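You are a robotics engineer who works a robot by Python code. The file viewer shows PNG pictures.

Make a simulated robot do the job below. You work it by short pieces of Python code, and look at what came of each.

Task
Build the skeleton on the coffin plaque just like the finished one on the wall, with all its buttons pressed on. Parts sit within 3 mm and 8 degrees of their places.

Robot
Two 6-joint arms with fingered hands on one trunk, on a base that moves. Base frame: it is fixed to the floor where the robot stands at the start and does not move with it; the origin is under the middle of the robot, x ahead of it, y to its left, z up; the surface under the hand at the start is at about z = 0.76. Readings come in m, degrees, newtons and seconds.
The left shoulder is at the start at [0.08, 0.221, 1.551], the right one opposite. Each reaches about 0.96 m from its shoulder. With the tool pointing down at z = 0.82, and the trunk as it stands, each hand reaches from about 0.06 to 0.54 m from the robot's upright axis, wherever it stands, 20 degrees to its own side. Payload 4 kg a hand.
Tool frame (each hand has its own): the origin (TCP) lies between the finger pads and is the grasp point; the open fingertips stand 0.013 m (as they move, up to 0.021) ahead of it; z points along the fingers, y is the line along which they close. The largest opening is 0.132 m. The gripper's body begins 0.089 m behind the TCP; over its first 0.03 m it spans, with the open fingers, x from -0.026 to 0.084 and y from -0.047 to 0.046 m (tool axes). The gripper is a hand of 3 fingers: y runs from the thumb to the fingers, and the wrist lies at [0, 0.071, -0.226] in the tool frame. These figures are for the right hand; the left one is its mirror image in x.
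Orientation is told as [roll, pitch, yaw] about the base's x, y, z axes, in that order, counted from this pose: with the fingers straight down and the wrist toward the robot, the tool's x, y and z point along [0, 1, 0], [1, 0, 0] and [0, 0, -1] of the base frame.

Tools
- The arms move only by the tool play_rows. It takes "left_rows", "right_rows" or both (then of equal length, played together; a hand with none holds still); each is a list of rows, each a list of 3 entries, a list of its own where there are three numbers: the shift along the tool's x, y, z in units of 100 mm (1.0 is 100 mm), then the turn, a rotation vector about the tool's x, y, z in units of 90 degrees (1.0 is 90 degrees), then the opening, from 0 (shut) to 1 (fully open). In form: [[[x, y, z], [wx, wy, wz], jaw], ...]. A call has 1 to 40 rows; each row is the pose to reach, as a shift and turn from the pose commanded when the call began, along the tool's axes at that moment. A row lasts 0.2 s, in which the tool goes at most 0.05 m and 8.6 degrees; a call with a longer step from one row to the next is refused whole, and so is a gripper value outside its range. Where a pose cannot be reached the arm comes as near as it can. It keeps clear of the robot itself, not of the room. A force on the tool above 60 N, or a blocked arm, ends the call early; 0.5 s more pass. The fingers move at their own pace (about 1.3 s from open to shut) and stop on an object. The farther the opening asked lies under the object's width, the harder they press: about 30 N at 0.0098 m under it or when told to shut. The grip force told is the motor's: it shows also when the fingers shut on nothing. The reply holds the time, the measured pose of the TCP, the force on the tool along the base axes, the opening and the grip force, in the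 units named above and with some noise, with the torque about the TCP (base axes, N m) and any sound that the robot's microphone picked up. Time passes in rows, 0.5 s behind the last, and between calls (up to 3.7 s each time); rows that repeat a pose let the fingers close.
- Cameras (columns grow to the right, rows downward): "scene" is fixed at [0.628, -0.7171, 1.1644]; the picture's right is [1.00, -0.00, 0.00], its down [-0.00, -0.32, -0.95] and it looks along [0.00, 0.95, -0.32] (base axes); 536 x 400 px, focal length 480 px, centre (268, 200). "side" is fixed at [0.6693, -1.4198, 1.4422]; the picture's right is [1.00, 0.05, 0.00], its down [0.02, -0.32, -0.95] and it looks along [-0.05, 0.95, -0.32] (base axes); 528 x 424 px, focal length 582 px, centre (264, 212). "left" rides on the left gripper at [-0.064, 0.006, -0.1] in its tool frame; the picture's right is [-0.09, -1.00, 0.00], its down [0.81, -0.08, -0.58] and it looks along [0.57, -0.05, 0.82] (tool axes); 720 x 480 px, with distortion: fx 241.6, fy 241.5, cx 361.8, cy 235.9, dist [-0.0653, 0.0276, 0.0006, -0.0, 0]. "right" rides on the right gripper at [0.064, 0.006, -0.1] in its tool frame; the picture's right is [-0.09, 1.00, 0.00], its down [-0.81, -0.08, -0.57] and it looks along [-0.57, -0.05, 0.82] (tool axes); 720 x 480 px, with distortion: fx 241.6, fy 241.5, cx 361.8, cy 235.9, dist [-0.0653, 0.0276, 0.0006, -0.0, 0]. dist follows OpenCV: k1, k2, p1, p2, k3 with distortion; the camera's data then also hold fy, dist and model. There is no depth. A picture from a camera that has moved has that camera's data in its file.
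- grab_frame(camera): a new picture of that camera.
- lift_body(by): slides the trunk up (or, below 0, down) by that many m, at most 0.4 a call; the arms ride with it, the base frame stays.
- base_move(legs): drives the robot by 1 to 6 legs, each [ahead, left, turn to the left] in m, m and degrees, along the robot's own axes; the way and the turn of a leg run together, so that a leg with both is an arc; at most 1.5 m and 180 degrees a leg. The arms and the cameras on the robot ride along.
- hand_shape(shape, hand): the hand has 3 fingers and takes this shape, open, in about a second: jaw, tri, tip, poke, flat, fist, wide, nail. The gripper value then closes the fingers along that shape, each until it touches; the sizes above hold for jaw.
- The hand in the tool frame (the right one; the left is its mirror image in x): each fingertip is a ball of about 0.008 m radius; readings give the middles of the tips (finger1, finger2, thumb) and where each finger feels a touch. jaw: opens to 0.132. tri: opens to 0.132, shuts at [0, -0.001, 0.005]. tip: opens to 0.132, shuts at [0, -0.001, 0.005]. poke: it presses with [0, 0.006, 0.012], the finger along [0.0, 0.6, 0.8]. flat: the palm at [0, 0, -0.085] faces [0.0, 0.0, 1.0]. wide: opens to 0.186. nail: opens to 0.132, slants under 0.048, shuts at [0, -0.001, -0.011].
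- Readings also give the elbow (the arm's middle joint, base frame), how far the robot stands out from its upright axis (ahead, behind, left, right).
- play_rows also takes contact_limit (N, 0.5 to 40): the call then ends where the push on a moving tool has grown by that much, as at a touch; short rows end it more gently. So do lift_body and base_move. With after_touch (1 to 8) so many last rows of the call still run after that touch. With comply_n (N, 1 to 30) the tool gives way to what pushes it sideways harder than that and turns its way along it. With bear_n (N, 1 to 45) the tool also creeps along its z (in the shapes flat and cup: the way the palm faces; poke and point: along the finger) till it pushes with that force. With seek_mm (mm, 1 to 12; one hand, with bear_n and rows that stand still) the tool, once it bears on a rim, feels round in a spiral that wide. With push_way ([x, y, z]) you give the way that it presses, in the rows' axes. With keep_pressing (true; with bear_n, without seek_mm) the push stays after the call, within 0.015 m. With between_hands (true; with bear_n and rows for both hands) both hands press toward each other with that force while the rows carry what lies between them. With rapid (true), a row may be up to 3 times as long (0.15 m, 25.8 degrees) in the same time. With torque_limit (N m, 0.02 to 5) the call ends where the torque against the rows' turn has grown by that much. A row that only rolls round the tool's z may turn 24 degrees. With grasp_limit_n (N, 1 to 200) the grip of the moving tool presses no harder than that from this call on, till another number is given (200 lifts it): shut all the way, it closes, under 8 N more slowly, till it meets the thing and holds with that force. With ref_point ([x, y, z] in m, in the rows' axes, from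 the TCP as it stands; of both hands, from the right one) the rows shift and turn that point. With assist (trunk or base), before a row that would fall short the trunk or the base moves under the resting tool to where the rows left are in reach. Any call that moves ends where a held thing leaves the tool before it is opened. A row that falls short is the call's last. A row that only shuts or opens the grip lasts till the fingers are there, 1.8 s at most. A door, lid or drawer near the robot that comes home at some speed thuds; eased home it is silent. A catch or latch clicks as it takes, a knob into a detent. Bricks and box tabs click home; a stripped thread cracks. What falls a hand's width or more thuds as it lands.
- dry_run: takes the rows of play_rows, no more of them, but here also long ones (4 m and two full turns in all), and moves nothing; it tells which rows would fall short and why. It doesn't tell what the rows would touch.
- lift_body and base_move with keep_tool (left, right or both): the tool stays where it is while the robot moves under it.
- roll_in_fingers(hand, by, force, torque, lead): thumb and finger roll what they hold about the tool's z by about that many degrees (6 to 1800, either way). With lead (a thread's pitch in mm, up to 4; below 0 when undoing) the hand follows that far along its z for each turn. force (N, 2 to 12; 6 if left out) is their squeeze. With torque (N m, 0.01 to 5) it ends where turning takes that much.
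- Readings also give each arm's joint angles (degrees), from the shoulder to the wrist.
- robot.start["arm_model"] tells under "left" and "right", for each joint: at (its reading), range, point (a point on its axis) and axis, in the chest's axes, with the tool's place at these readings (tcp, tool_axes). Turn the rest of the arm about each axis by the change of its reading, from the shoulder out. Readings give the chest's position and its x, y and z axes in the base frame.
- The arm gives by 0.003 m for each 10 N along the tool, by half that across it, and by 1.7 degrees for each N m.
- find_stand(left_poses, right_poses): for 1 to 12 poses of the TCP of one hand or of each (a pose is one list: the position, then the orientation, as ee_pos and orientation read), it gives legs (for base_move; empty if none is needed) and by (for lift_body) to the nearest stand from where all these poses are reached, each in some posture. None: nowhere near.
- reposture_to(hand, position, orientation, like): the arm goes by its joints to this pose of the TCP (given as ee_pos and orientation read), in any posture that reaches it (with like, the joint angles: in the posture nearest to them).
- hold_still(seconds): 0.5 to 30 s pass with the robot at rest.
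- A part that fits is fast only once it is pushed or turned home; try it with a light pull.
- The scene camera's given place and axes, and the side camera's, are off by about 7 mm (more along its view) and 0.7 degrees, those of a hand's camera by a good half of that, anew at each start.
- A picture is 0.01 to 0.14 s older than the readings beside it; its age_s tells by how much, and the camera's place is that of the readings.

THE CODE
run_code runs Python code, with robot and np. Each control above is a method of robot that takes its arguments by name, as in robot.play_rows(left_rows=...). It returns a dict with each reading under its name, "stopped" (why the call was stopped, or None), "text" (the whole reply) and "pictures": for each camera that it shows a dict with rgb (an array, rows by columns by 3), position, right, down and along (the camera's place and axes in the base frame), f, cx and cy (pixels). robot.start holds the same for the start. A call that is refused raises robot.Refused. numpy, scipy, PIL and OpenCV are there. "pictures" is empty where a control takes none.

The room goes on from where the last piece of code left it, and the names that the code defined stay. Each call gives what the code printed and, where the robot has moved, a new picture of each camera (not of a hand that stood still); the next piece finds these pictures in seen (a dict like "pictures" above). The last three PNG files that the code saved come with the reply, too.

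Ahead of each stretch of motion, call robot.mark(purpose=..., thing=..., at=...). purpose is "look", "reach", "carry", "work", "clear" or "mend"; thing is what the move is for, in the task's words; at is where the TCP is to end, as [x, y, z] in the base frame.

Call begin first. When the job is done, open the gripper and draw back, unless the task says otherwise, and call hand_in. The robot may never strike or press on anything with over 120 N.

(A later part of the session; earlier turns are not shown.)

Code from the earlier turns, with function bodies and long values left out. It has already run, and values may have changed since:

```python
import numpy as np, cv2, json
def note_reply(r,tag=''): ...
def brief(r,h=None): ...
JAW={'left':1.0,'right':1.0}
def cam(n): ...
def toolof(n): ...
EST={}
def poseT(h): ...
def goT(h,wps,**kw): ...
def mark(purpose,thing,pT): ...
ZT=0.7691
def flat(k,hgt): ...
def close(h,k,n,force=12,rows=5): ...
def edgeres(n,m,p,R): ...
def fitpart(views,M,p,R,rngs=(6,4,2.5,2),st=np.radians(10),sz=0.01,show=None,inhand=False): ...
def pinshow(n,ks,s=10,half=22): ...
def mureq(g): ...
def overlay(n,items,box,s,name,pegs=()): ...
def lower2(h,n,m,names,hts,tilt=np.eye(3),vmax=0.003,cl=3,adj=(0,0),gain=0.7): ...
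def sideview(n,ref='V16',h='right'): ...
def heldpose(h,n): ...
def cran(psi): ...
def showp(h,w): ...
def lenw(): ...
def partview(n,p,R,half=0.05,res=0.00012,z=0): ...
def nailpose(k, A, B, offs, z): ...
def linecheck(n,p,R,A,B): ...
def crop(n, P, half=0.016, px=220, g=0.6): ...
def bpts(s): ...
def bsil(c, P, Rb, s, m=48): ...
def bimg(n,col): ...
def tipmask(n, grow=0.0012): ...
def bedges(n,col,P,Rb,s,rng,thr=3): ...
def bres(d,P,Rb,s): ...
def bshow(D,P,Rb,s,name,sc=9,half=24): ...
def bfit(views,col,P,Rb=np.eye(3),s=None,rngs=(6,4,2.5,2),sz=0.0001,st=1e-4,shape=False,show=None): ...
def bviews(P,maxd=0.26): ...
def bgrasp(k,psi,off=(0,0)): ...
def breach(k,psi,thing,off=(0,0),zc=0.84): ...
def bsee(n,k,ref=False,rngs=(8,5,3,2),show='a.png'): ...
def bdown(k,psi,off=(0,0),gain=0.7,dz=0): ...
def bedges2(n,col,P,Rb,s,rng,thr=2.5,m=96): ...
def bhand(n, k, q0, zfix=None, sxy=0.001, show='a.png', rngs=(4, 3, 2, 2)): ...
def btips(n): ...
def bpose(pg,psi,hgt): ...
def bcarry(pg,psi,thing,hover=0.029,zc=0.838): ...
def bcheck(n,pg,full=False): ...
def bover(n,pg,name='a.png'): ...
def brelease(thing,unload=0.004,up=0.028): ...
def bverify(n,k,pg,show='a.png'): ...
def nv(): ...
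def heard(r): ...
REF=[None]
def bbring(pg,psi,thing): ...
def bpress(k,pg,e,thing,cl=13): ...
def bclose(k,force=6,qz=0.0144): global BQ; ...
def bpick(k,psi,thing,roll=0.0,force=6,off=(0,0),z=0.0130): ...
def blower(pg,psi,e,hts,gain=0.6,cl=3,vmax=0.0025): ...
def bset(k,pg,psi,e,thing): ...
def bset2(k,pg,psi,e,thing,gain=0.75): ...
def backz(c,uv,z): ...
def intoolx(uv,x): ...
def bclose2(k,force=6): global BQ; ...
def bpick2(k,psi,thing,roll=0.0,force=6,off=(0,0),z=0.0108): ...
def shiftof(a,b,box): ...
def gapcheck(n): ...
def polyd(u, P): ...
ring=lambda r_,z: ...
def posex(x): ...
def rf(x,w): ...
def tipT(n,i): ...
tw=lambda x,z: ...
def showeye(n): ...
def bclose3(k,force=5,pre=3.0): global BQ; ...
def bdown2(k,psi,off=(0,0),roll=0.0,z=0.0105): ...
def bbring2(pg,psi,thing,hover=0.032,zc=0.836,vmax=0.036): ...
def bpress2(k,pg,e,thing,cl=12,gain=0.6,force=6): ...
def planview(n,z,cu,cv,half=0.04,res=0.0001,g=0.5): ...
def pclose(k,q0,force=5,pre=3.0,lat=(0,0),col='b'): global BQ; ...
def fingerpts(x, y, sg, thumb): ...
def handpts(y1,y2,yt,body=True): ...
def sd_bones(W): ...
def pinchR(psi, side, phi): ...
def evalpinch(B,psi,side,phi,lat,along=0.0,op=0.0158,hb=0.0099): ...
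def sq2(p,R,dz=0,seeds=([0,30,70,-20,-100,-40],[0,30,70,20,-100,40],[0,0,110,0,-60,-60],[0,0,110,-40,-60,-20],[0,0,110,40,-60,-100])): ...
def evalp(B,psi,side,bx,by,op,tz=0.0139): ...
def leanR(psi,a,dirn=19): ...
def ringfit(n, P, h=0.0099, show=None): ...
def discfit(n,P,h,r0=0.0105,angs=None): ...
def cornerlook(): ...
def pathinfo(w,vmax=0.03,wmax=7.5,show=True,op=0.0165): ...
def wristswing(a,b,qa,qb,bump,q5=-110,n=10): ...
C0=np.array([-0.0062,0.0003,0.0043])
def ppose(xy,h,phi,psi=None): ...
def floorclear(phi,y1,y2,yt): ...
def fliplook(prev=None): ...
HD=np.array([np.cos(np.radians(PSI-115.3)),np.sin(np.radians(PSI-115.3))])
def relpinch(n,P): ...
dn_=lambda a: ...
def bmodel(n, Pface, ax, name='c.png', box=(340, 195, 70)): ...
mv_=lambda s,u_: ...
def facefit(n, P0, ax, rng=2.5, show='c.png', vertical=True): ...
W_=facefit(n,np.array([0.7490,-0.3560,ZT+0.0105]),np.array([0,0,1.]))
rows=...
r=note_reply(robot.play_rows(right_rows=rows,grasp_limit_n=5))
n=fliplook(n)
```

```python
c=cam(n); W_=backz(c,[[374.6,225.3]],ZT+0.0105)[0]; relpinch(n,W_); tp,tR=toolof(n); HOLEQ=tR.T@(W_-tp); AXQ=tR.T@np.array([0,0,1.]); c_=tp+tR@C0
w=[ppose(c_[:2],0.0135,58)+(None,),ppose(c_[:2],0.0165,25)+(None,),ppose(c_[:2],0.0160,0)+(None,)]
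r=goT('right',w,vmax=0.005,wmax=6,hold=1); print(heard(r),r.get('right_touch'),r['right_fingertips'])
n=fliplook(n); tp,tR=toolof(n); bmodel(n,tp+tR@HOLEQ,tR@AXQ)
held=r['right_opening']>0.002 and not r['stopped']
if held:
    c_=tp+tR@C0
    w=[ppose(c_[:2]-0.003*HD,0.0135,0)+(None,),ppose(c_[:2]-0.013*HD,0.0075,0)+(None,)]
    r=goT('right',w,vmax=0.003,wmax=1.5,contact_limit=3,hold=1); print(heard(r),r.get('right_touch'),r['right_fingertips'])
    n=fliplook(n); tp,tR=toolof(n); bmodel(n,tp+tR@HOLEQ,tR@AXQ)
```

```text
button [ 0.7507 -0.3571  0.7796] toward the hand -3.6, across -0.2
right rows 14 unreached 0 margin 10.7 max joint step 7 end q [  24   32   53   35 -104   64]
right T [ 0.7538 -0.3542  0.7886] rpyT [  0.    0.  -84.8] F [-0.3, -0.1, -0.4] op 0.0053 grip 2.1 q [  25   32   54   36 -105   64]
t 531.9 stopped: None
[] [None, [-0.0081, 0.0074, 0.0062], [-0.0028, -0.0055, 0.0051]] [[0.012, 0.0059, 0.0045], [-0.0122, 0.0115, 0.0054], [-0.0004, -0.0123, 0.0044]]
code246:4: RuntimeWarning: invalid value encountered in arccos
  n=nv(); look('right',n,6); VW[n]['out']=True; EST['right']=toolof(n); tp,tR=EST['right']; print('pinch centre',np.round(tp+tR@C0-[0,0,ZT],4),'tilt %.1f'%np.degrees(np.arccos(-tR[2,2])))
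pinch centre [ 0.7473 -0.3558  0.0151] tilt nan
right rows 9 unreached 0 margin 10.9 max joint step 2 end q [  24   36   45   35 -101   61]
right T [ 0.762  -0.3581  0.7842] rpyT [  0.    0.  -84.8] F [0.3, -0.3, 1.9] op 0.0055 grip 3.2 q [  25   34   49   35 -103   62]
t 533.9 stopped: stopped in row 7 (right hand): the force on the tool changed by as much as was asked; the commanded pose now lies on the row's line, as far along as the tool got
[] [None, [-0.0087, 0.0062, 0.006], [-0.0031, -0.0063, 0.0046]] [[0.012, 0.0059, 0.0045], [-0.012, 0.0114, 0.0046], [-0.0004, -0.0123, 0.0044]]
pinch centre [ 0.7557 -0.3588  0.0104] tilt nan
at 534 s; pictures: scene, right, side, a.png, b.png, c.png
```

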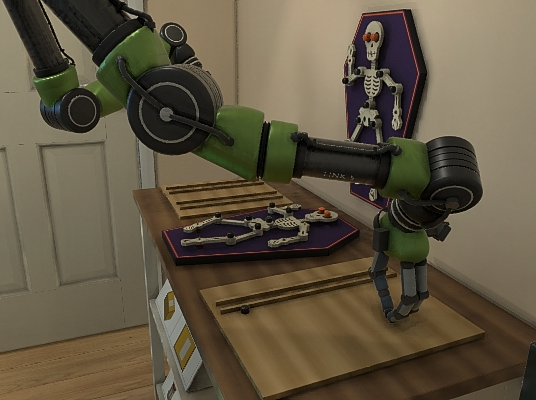

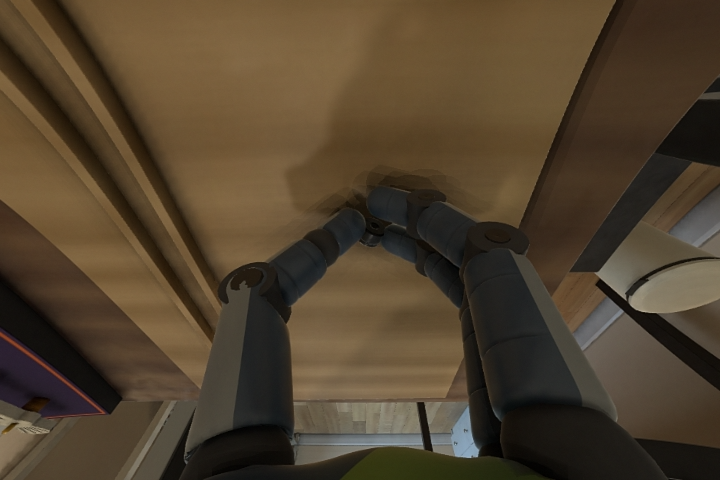

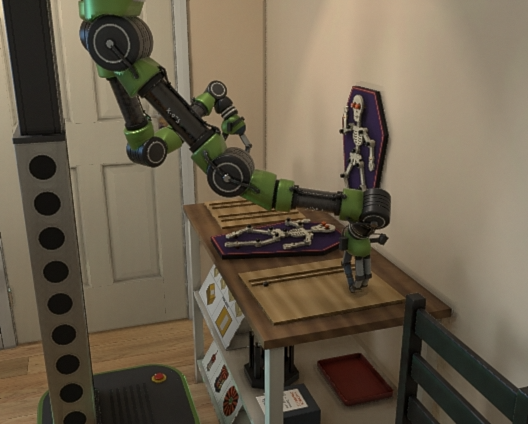

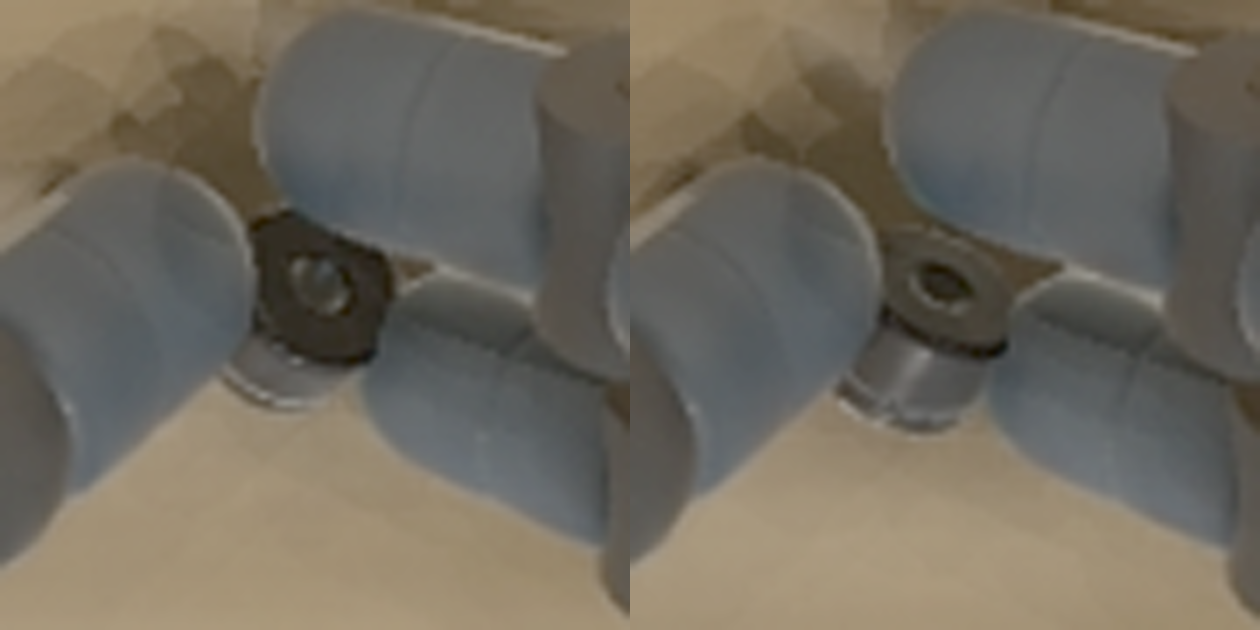

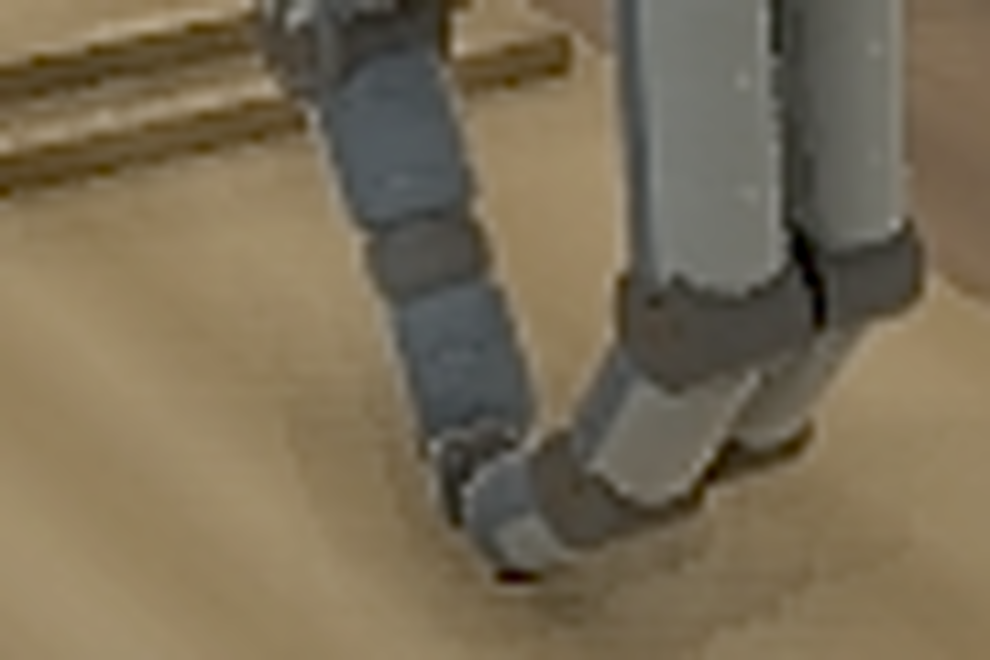

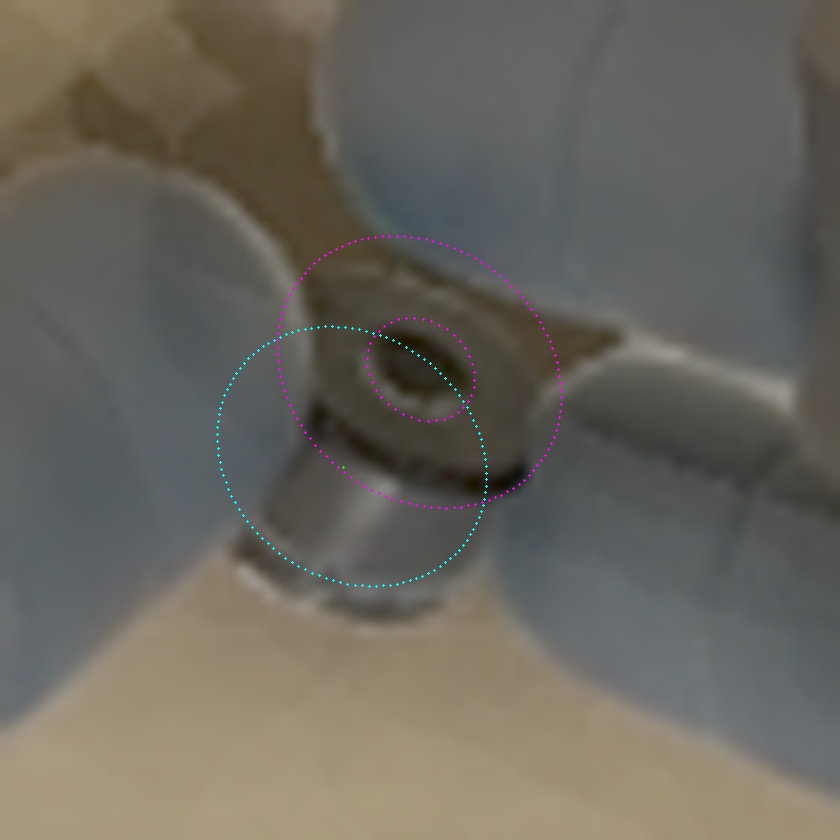

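```python
tp,tR=EST['right']; c_=tp+tR@C0
r=goT('right',[ppose(c_[:2]-0.003*HD,c_[2]-ZT-0.0016,0)+(None,)],vmax=0.0015,wmax=1.5,contact_limit=3,hold=1); print(heard(r),r.get('right_touch'),r['right_fingertips'])
n=fliplook(n); tp,tR=toolof(n); AH=np.r_[-HD,0]
bmodel(n,np.r_[(tp+tR@C0)[:2]-0.0022*HD,ZT+0.0066],AH)
```

```text
right rows 6 unreached 0 margin 12.9 max joint step 1 end q [  24   35   46   35 -101   62]
right T [ 0.7637 -0.3585  0.7825] rpyT [  0.    0.  -84.8] F [-1.0, -0.2, 3.5] op 0.0032 grip 4.2 q [  24   34   48   35 -102   62]
t 535.3 stopped: stopped in row 5 (right hand): the force on the tool changed by as much as was asked; the commanded pose now lies on the row's line, as far along as the tool got
[] [None, [-0.0106, 0.0079, 0.009], [-0.0035, -0.0052, 0.0061]] [[0.012, 0.0059, 0.0045], [-0.0112, 0.012, 0.0066], [-0.0002, -0.0115, 0.0047]]
pinch centre [ 0.7568 -0.36    0.0098] tilt nan
at 535 s; pictures: scene, side, a.png, b.png, c.png
```

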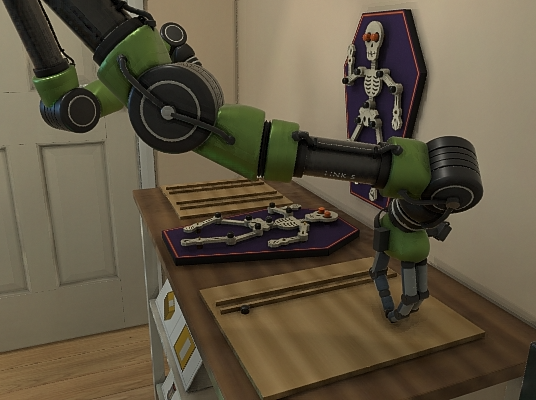

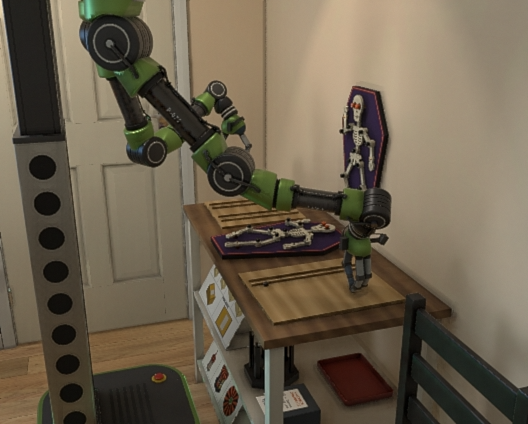

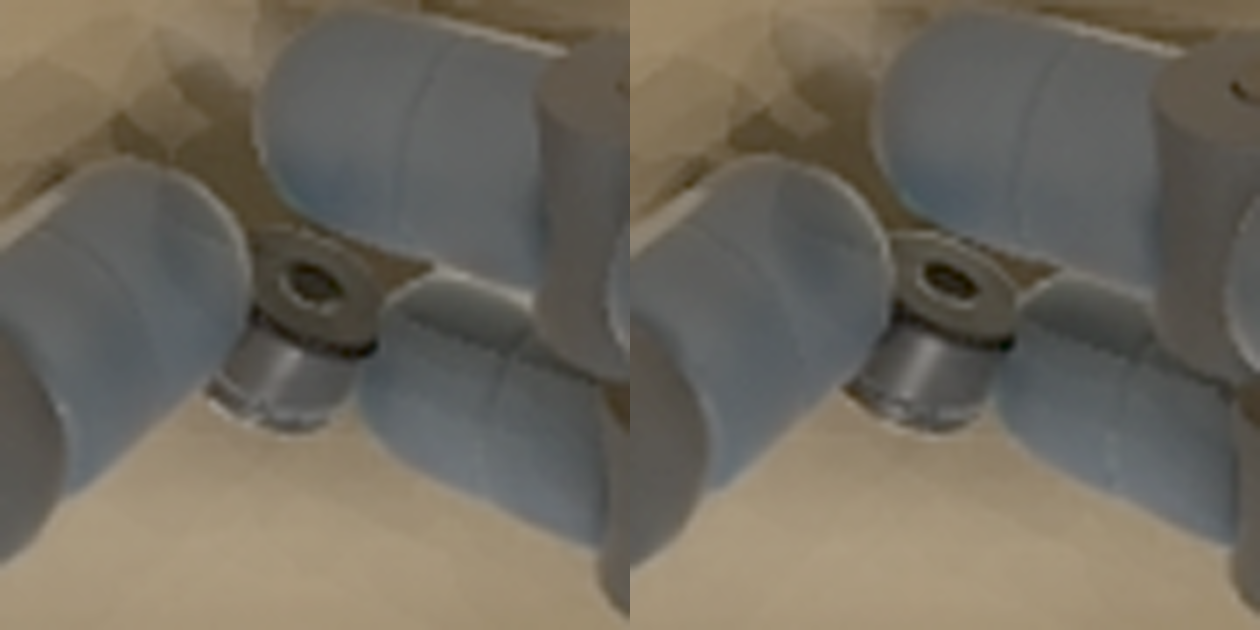

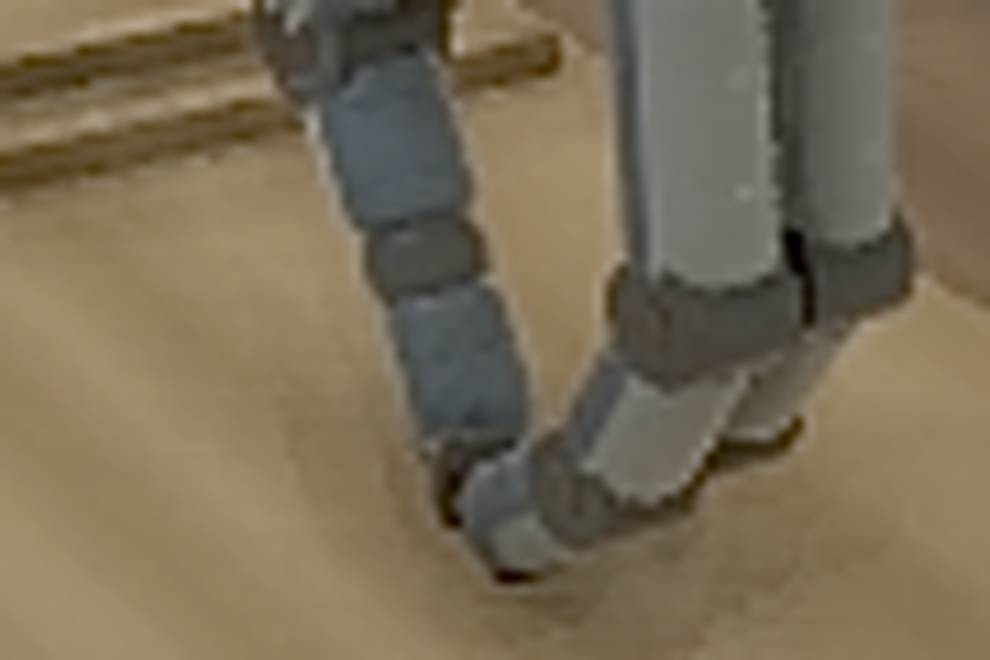

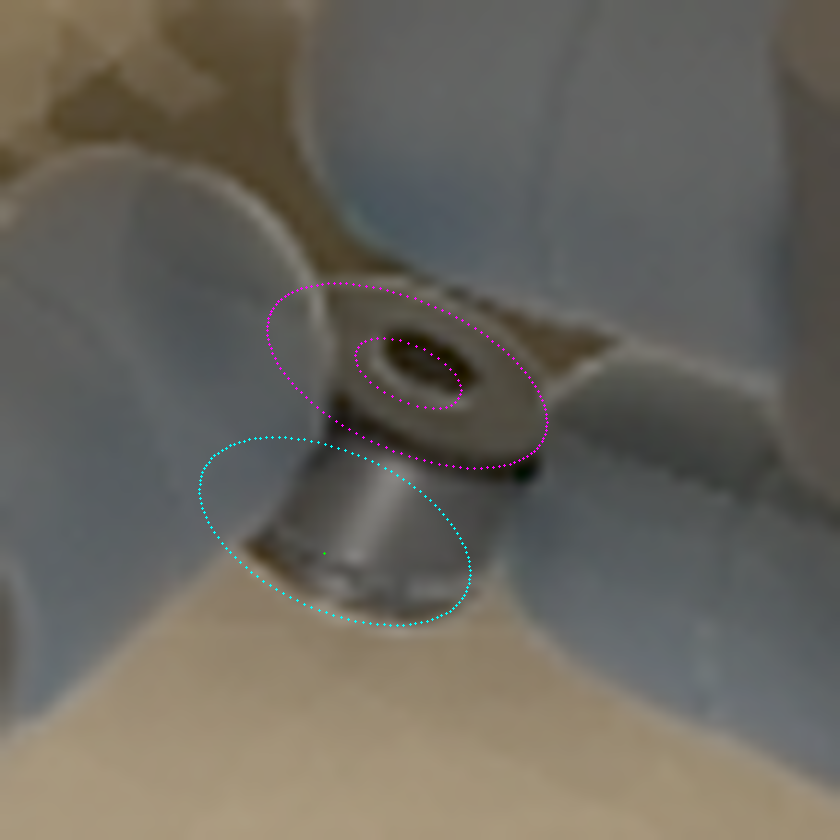

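```python
z=lambda a:[0,0,-a*10]
rows=[[z(0.0005),[0,0,0],0.0],[z(0.0008),[0,0,0],0.125],[z(0.0012),[0,0,0],0.125],[z(0.0015),[0,0,0],0.125],[z(0.0015),[0,0,0],0.125],[z(0.0015),[0,0,0],0.125]]
r=note_reply(robot.play_rows(right_rows=rows)); JAW['right']=0.125; brief(r,'right'); print(heard(r),r.get('right_touch'),r.get('right_mean force'),r['right_fingertips'])
n=fliplook(n); tp,tR=toolof(n)
bmodel(n,np.r_[(tp+tR@C0)[:2]-0.0028*HD,ZT+0.0066],AH)
```

```text
right T [ 0.7632 -0.359   0.785 ] rpyT [  0.    0.  -84.8] F [0.3, 0.1, 0.6] op 0.0174 grip 0.0 q [  25   34   49   35 -103   62]
t 537.2 stopped: None
[] None [-0.11, 0.06, -0.49] [[0.012, 0.0156, 0.0048], [-0.0121, 0.016, 0.0052], [0.0004, -0.0173, 0.004]]
pinch centre [ 0.7561 -0.3608  0.0106] tilt nan
at 537 s; pictures: scene, right, side, a.png, b.png, c.png
```

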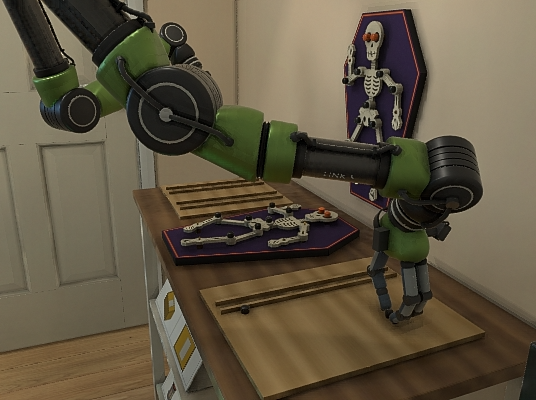

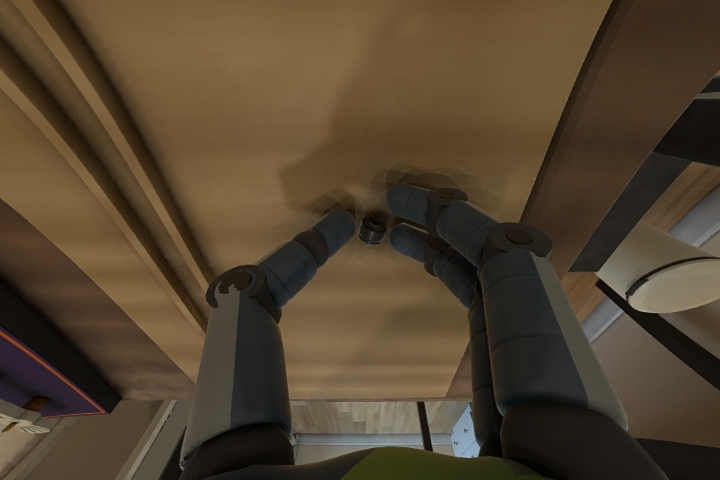

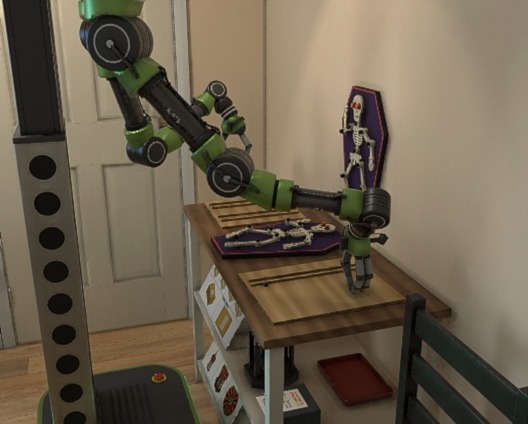

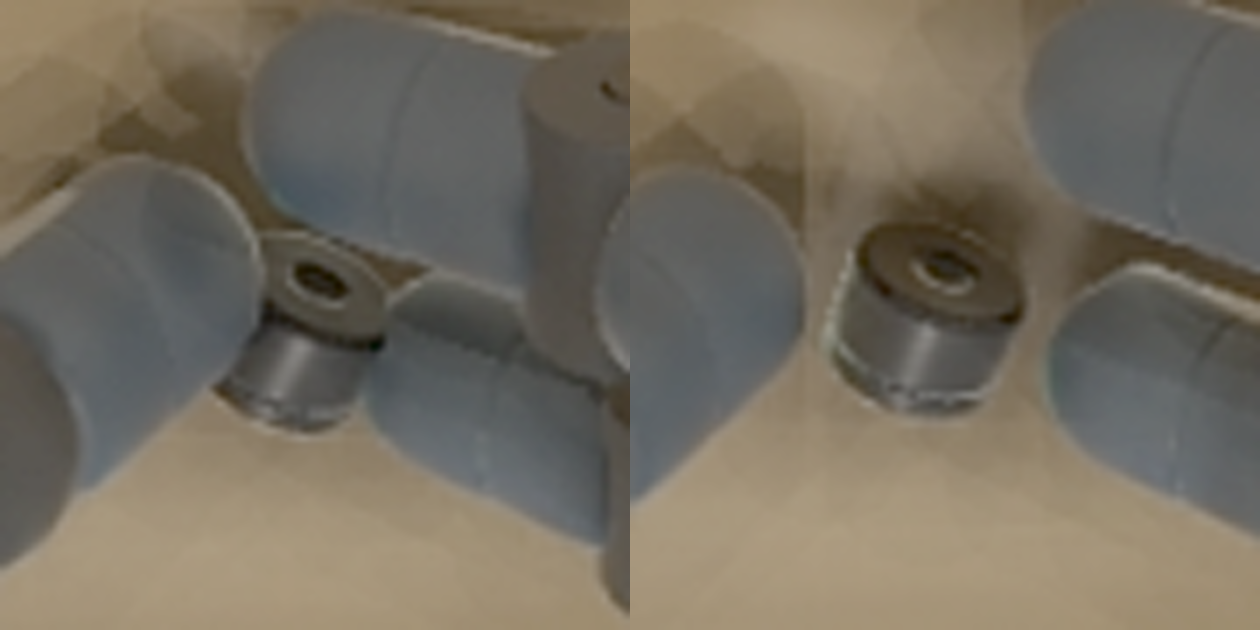

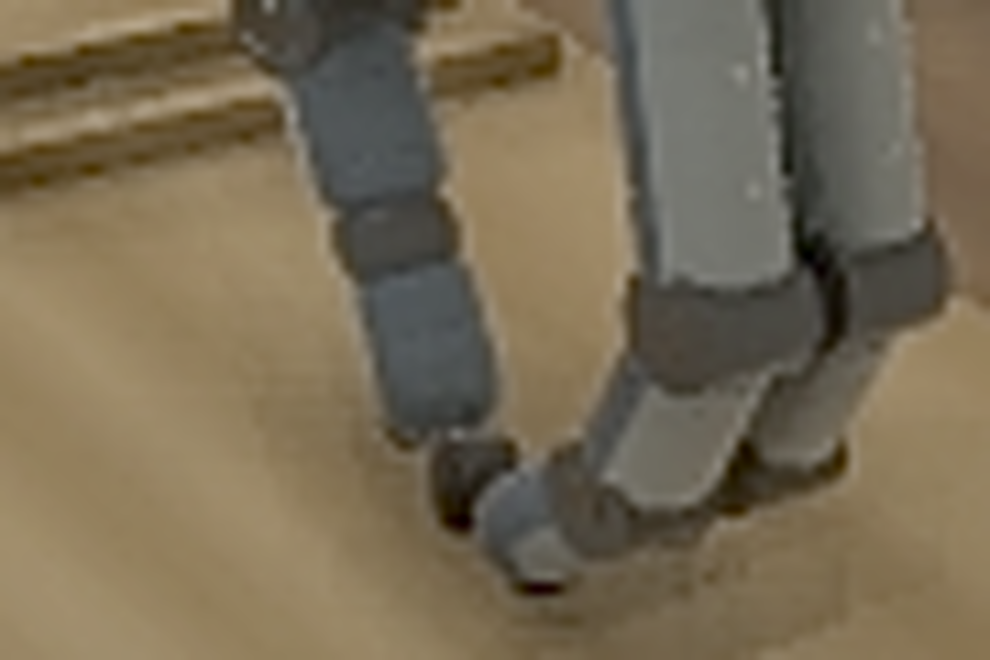

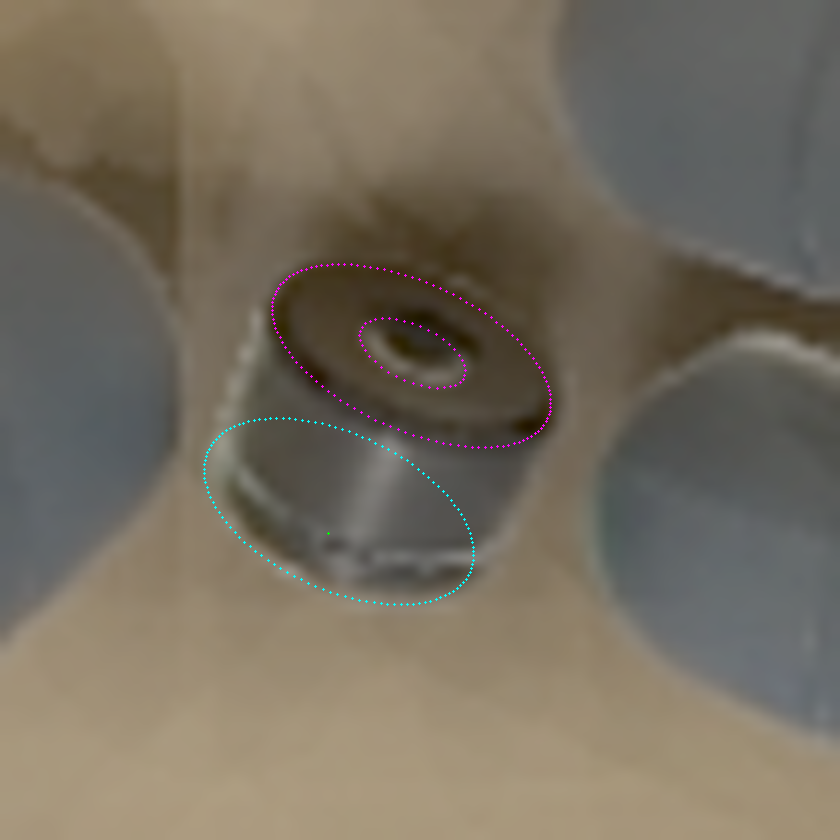

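```python
tp,tR=toolof(n); FACE=np.r_[(tp+tR@C0)[:2]-0.0032*HD,ZT+0.0066]+0.0002*np.r_[-HD[1],HD[0],0]; c_=tp+tR@C0
PSI=-79; HD=np.array([np.cos(np.radians(PSI-115.3)),np.sin(np.radians(PSI-115.3))]); AH=np.r_[-HD,0]; bmodel(n,FACE,AH,'c.png')
g_=FACE[:2]+0.0048*HD
mark('mend','fallen black button',ppose(g_,0.009,62)[0])
w=[ppose(c_[:2],0.0150,6,-84)+(0.135,),ppose(g_,0.0160,35)+(None,),ppose(g_,0.0135,62)+(None,)]
m,o=pathinfo(w,vmax=0.005,wmax=6.5,show=False,op=0.0175); print(np.round(o[:,1],1))
r=goT('right',w,vmax=0.005,wmax=6.5,hold=2); print(heard(r),r.get('right_touch'),r['right_fingertips'])
n=fliplook(n); relpinch(n,FACE); bmodel(n,FACE,AH,'c.png')
```

```text
right rows 12 unreached 0 margin 12.8 max joint step 8 end q [ 30  -1  83  52 -63  12]
[1.5 4.  4.  3.8 3.7 3.8 3.6 3.3 3.  2.9 3.  3.1]
right rows 14 unreached 0 margin 12.8 max joint step 8 end q [ 30  -1  83  52 -63  12]
right T [ 0.7544 -0.3562  0.7902] rpyT [ 59.4 -22.2 -91.9] F [-0.1, 0.0, -0.2] op 0.0192 grip 0.0 q [ 30  -1  84  52 -63  13]
t 540.2 stopped: None
[] None [[0.0118, 0.0169, 0.0045], [-0.0118, 0.0171, 0.0051], [0.0002, -0.0182, 0.004]]
pinch centre [ 0.7548 -0.3593  0.0138] tilt 61.9
button [ 0.759  -0.3621  0.7757] toward the hand -4.8, across -1.7
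at 540 s; pictures: scene, right, side, a.png, b.png, c.png
```

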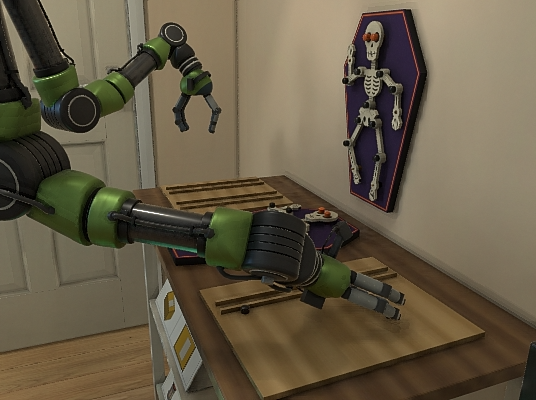

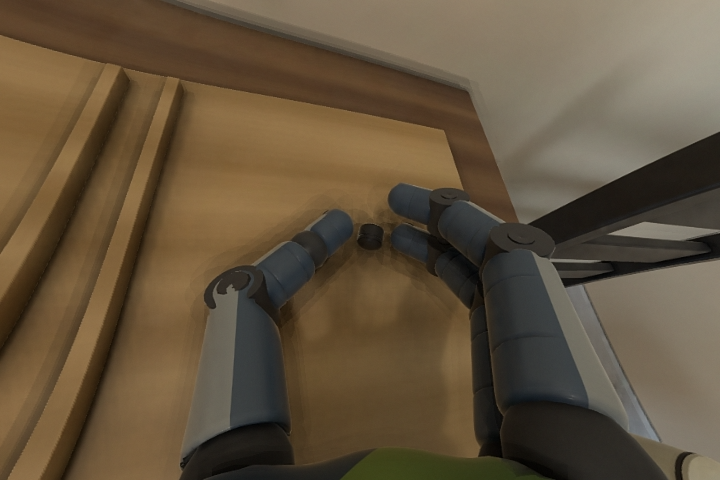

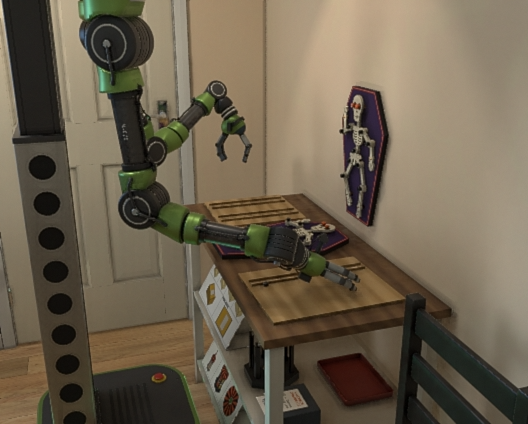

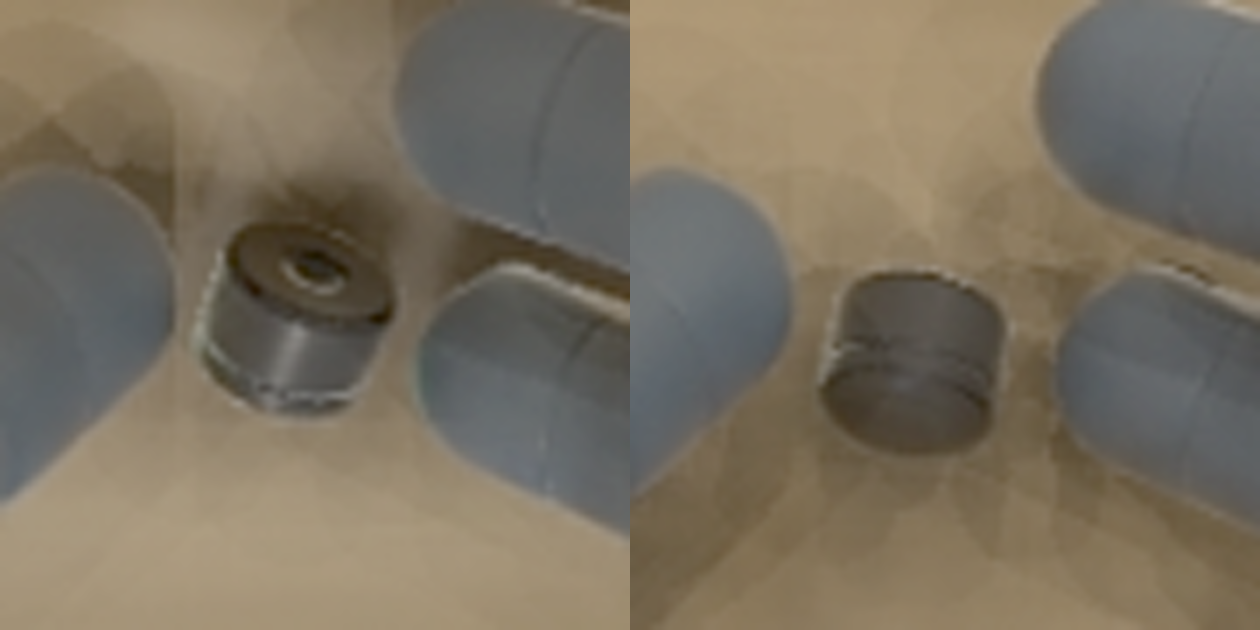

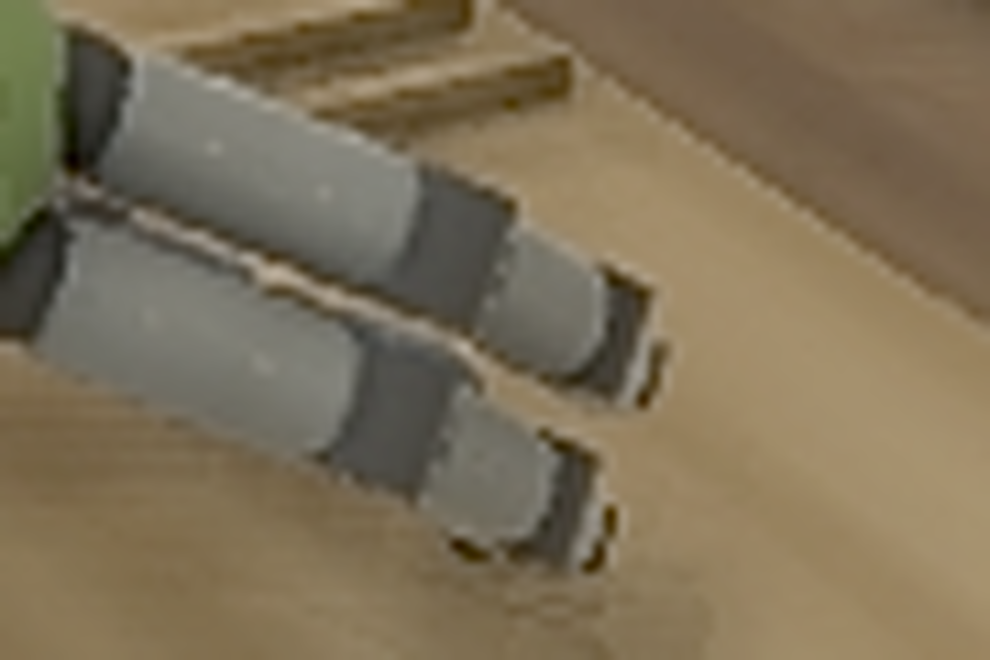

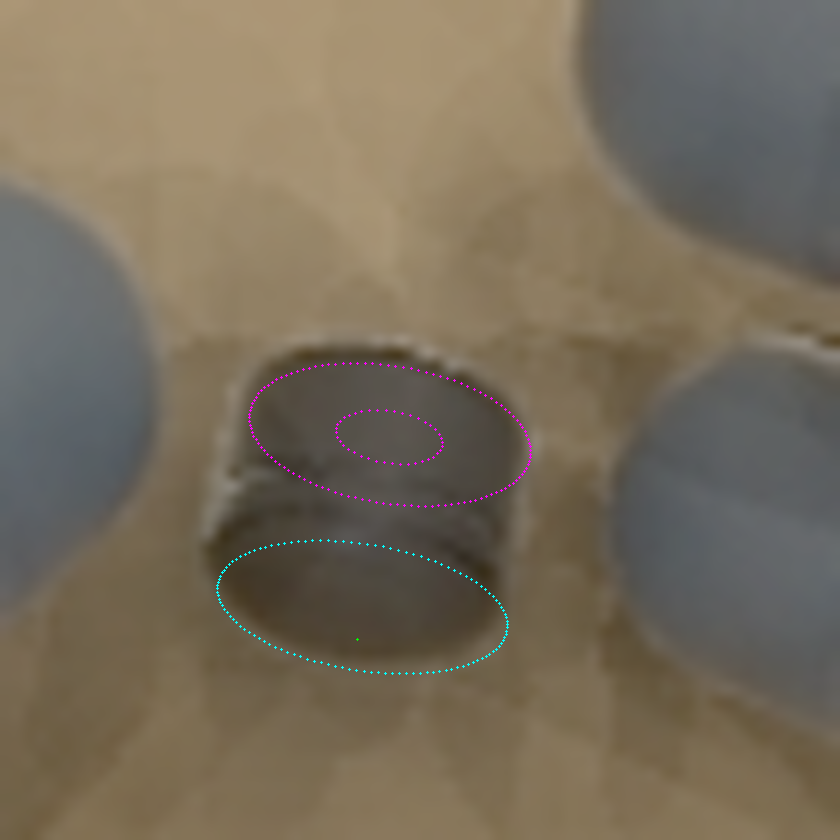

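```python
tp,tR=EST['right']; AC=np.array([HD[1],-HD[0]]); mv3=lambda s,a,u_:(tR.T@np.r_[s*HD+a*AC,u_]*10).tolist()
rows=[[mv3(-0.0004,-0.0005,-0.0012),[0,0,0],0.10],[mv3(-0.0008,-0.0008,-0.0026),[0,0,0],0.10],[mv3(-0.0010,-0.0008,-0.0038),[0,0,0],0.10],[mv3(-0.0010,-0.0008,-0.0045),[0,0,0],0.10]]+[[mv3(-0.0010,-0.0008,-0.0052),[0,0,0],0.0]]*5
r=note_reply(robot.play_rows(right_rows=rows,grasp_limit_n=5)); JAW['right']=0.0; brief(r,'right'); print(heard(r),r.get('right_touch'),r.get('right_mean force'),r['right_fingertips'])
FACE=FACE-0.001*np.r_[HD,0]
n=fliplook(n); REF[0]=n; relpinch(n,FACE); bmodel(n,FACE,AH,'c.png')
```

```text
right T [ 0.7567 -0.3566  0.7866] rpyT [ 59.3 -22.2 -91.8] F [0.4, 0.2, -0.9] op 0.0099 grip 4.9 q [ 30  -1  83  52 -63  12]
t 542.5 stopped: stopped in row 8 (right hand): the held thing left the tool; the commanded pose is now the measured one
[] [None, [-0.01, 0.007, 0.0054], [-0.0055, -0.0054, 0.0041]] [0.57, -0.32, 2.34] [[0.0115, 0.0052, 0.0026], [-0.0121, 0.0123, 0.0055], [0.0002, -0.0122, 0.0024]]
pinch centre [ 0.7573 -0.3605  0.01  ] tilt 61.9
button [ 0.76   -0.3624  0.7757] toward the hand -3.1, across -1.1
at 542 s; pictures: scene, right, side, a.png, b.png, c.png
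```

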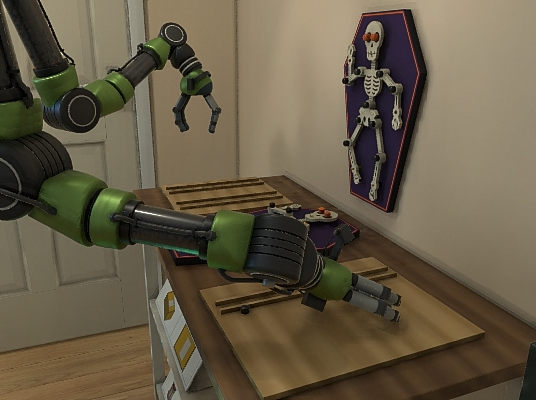

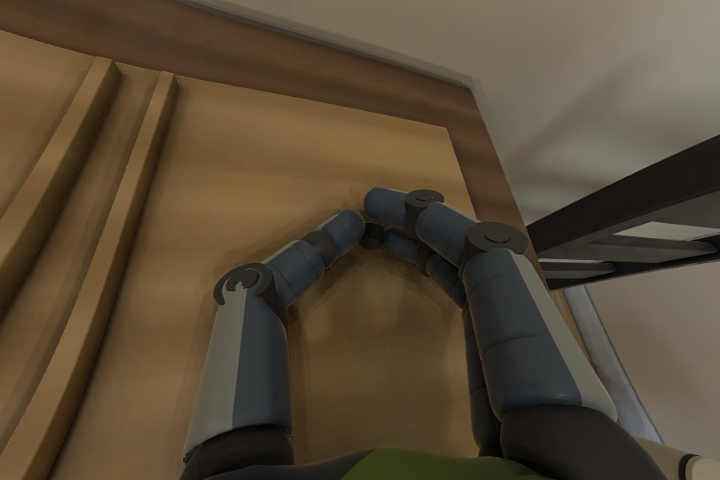

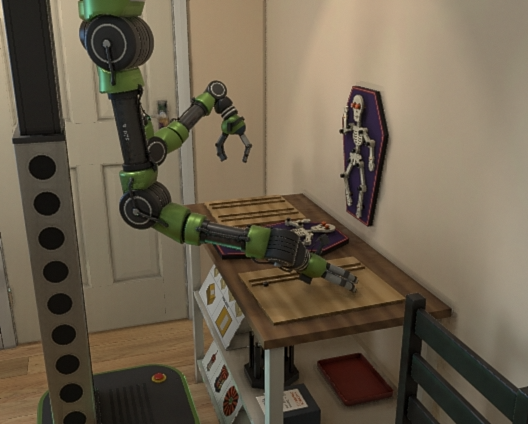

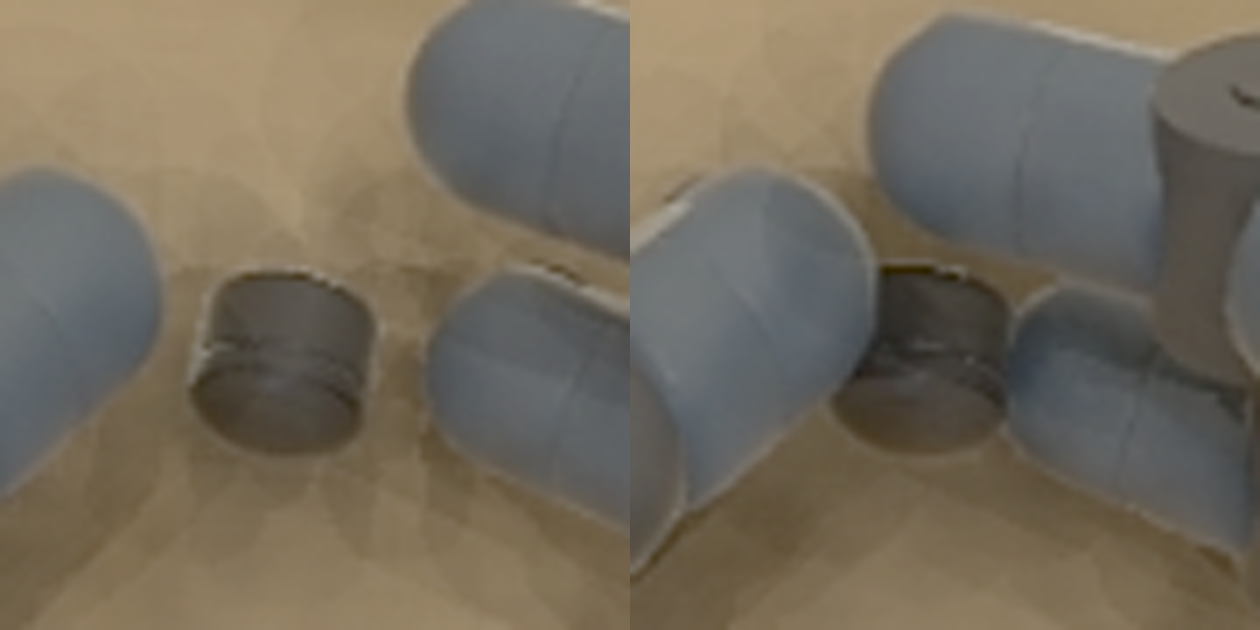

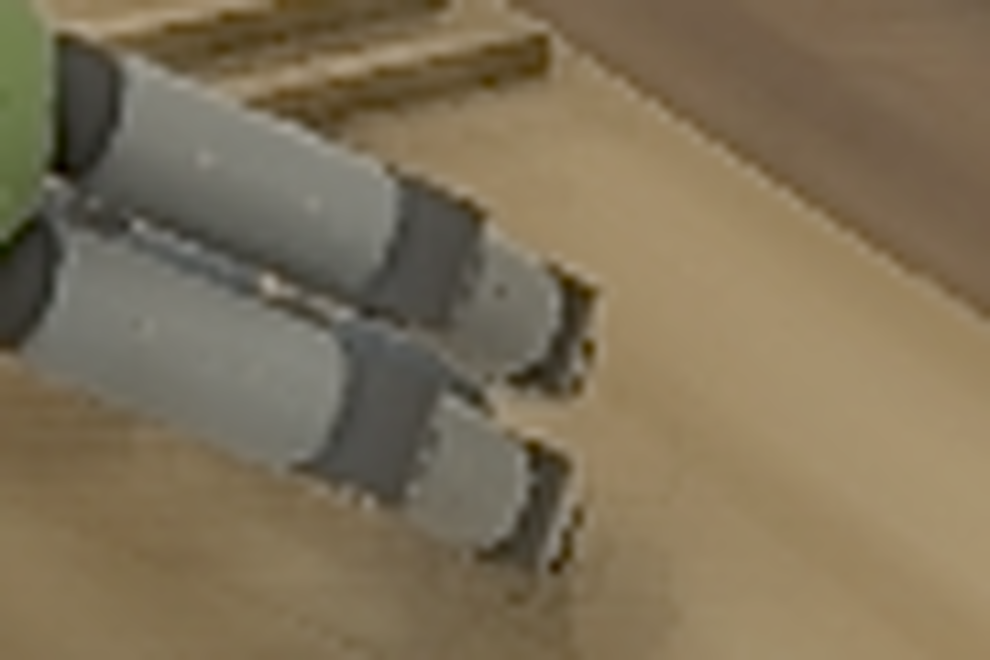

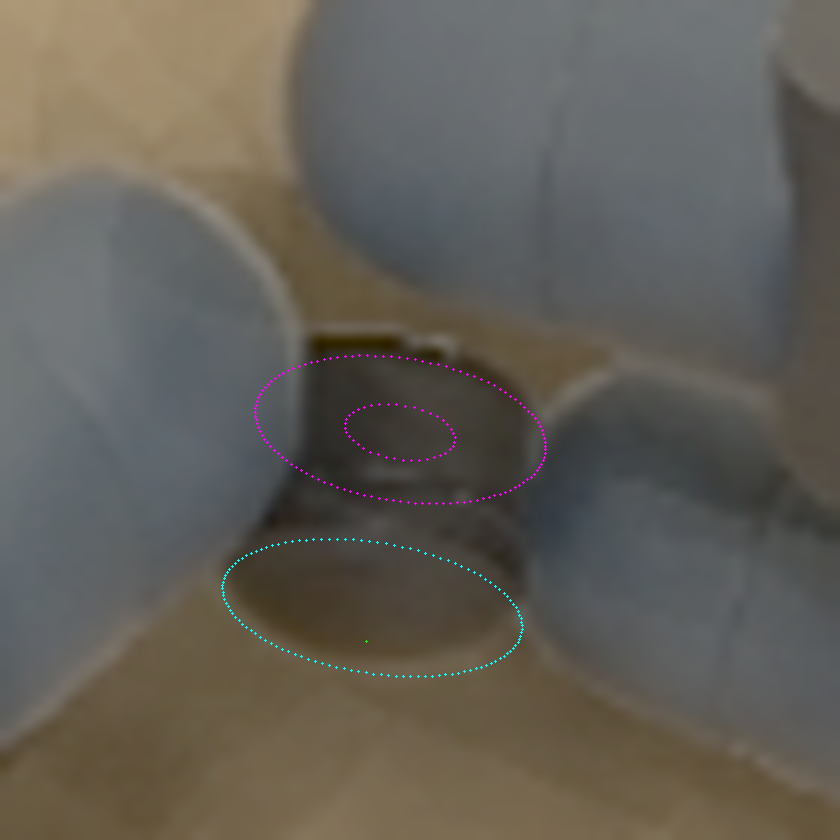

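```python
FACE=FACE-0.001*np.r_[HD,0]; tp,tR=toolof(n); HOLEQ=tR.T@(FACE-tp); AXQ=tR.T@AH; c_=tp+tR@C0
w=[ppose(c_[:2],0.0140,58)+(None,),ppose(c_[:2],0.0160,25)+(None,),ppose(c_[:2],0.0140,-2)+(None,)]
r=goT('right',w,vmax=0.005,wmax=6,hold=0); print(heard(r),r.get('right_touch'),r['right_fingertips'])
if not r['stopped']:
    EST['right']=poseT('right'); c_=EST['right'][0]+EST['right'][1]@C0
    r=goT('right',[ppose(c_[:2]-0.003*HD,0.0085,-2)+(None,)],vmax=0.003,wmax=1.5,contact_limit=2,hold=1); print(heard(r),r.get('right_touch'),r['right_fingertips'])
n=fliplook(n); tp,tR=toolof(n); bmodel(n,tp+tR@HOLEQ,tR@AXQ)
```

```text
right rows 13 unreached 0 margin 10.5 max joint step 9 end q [  24   39   41   33 -104   57]
right T [ 0.7637 -0.3584  0.7884] rpyT [ -1.9   0.9 -79. ] F [-0.1, -0.3, 0.1] op 0.0084 grip 5.0 q [  24   38   43   33 -106   58]
t 545.6 stopped: None
[] [None, [-0.0099, 0.007, 0.0045], [-0.0052, -0.0075, 0.004]] [[0.0119, 0.004, 0.0028], [-0.0121, 0.0123, 0.0055], [0.0002, -0.0122, 0.0024]]
right rows 6 unreached 0 margin 10.5 max joint step 2 end q [  24   40   37   32 -103   56]
right T [ 0.7669 -0.3583  0.7831] rpyT [ -1.9   0.9 -79. ] F [0.4, -1.3, 0.3] op 0.0083 grip 4.5 q [  24   39   40   33 -104   57]
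t 547.2 stopped: stopped in row 5 (right hand): the force on the tool changed by as much as was asked; the commanded pose now lies on the row's line, as far along as the tool got
[] [None, [-0.0097, 0.0055, 0.0062], [-0.004, -0.0071, 0.0036]] [[0.0119, 0.004, 0.0028], [-0.0122, 0.0111, 0.0048], [0.0002, -0.0122, 0.0024]]
pinch centre [ 0.7603 -0.3605  0.0101] tilt 2.1
at 547 s; pictures: scene, right, side, a.png, b.png, c.png
```

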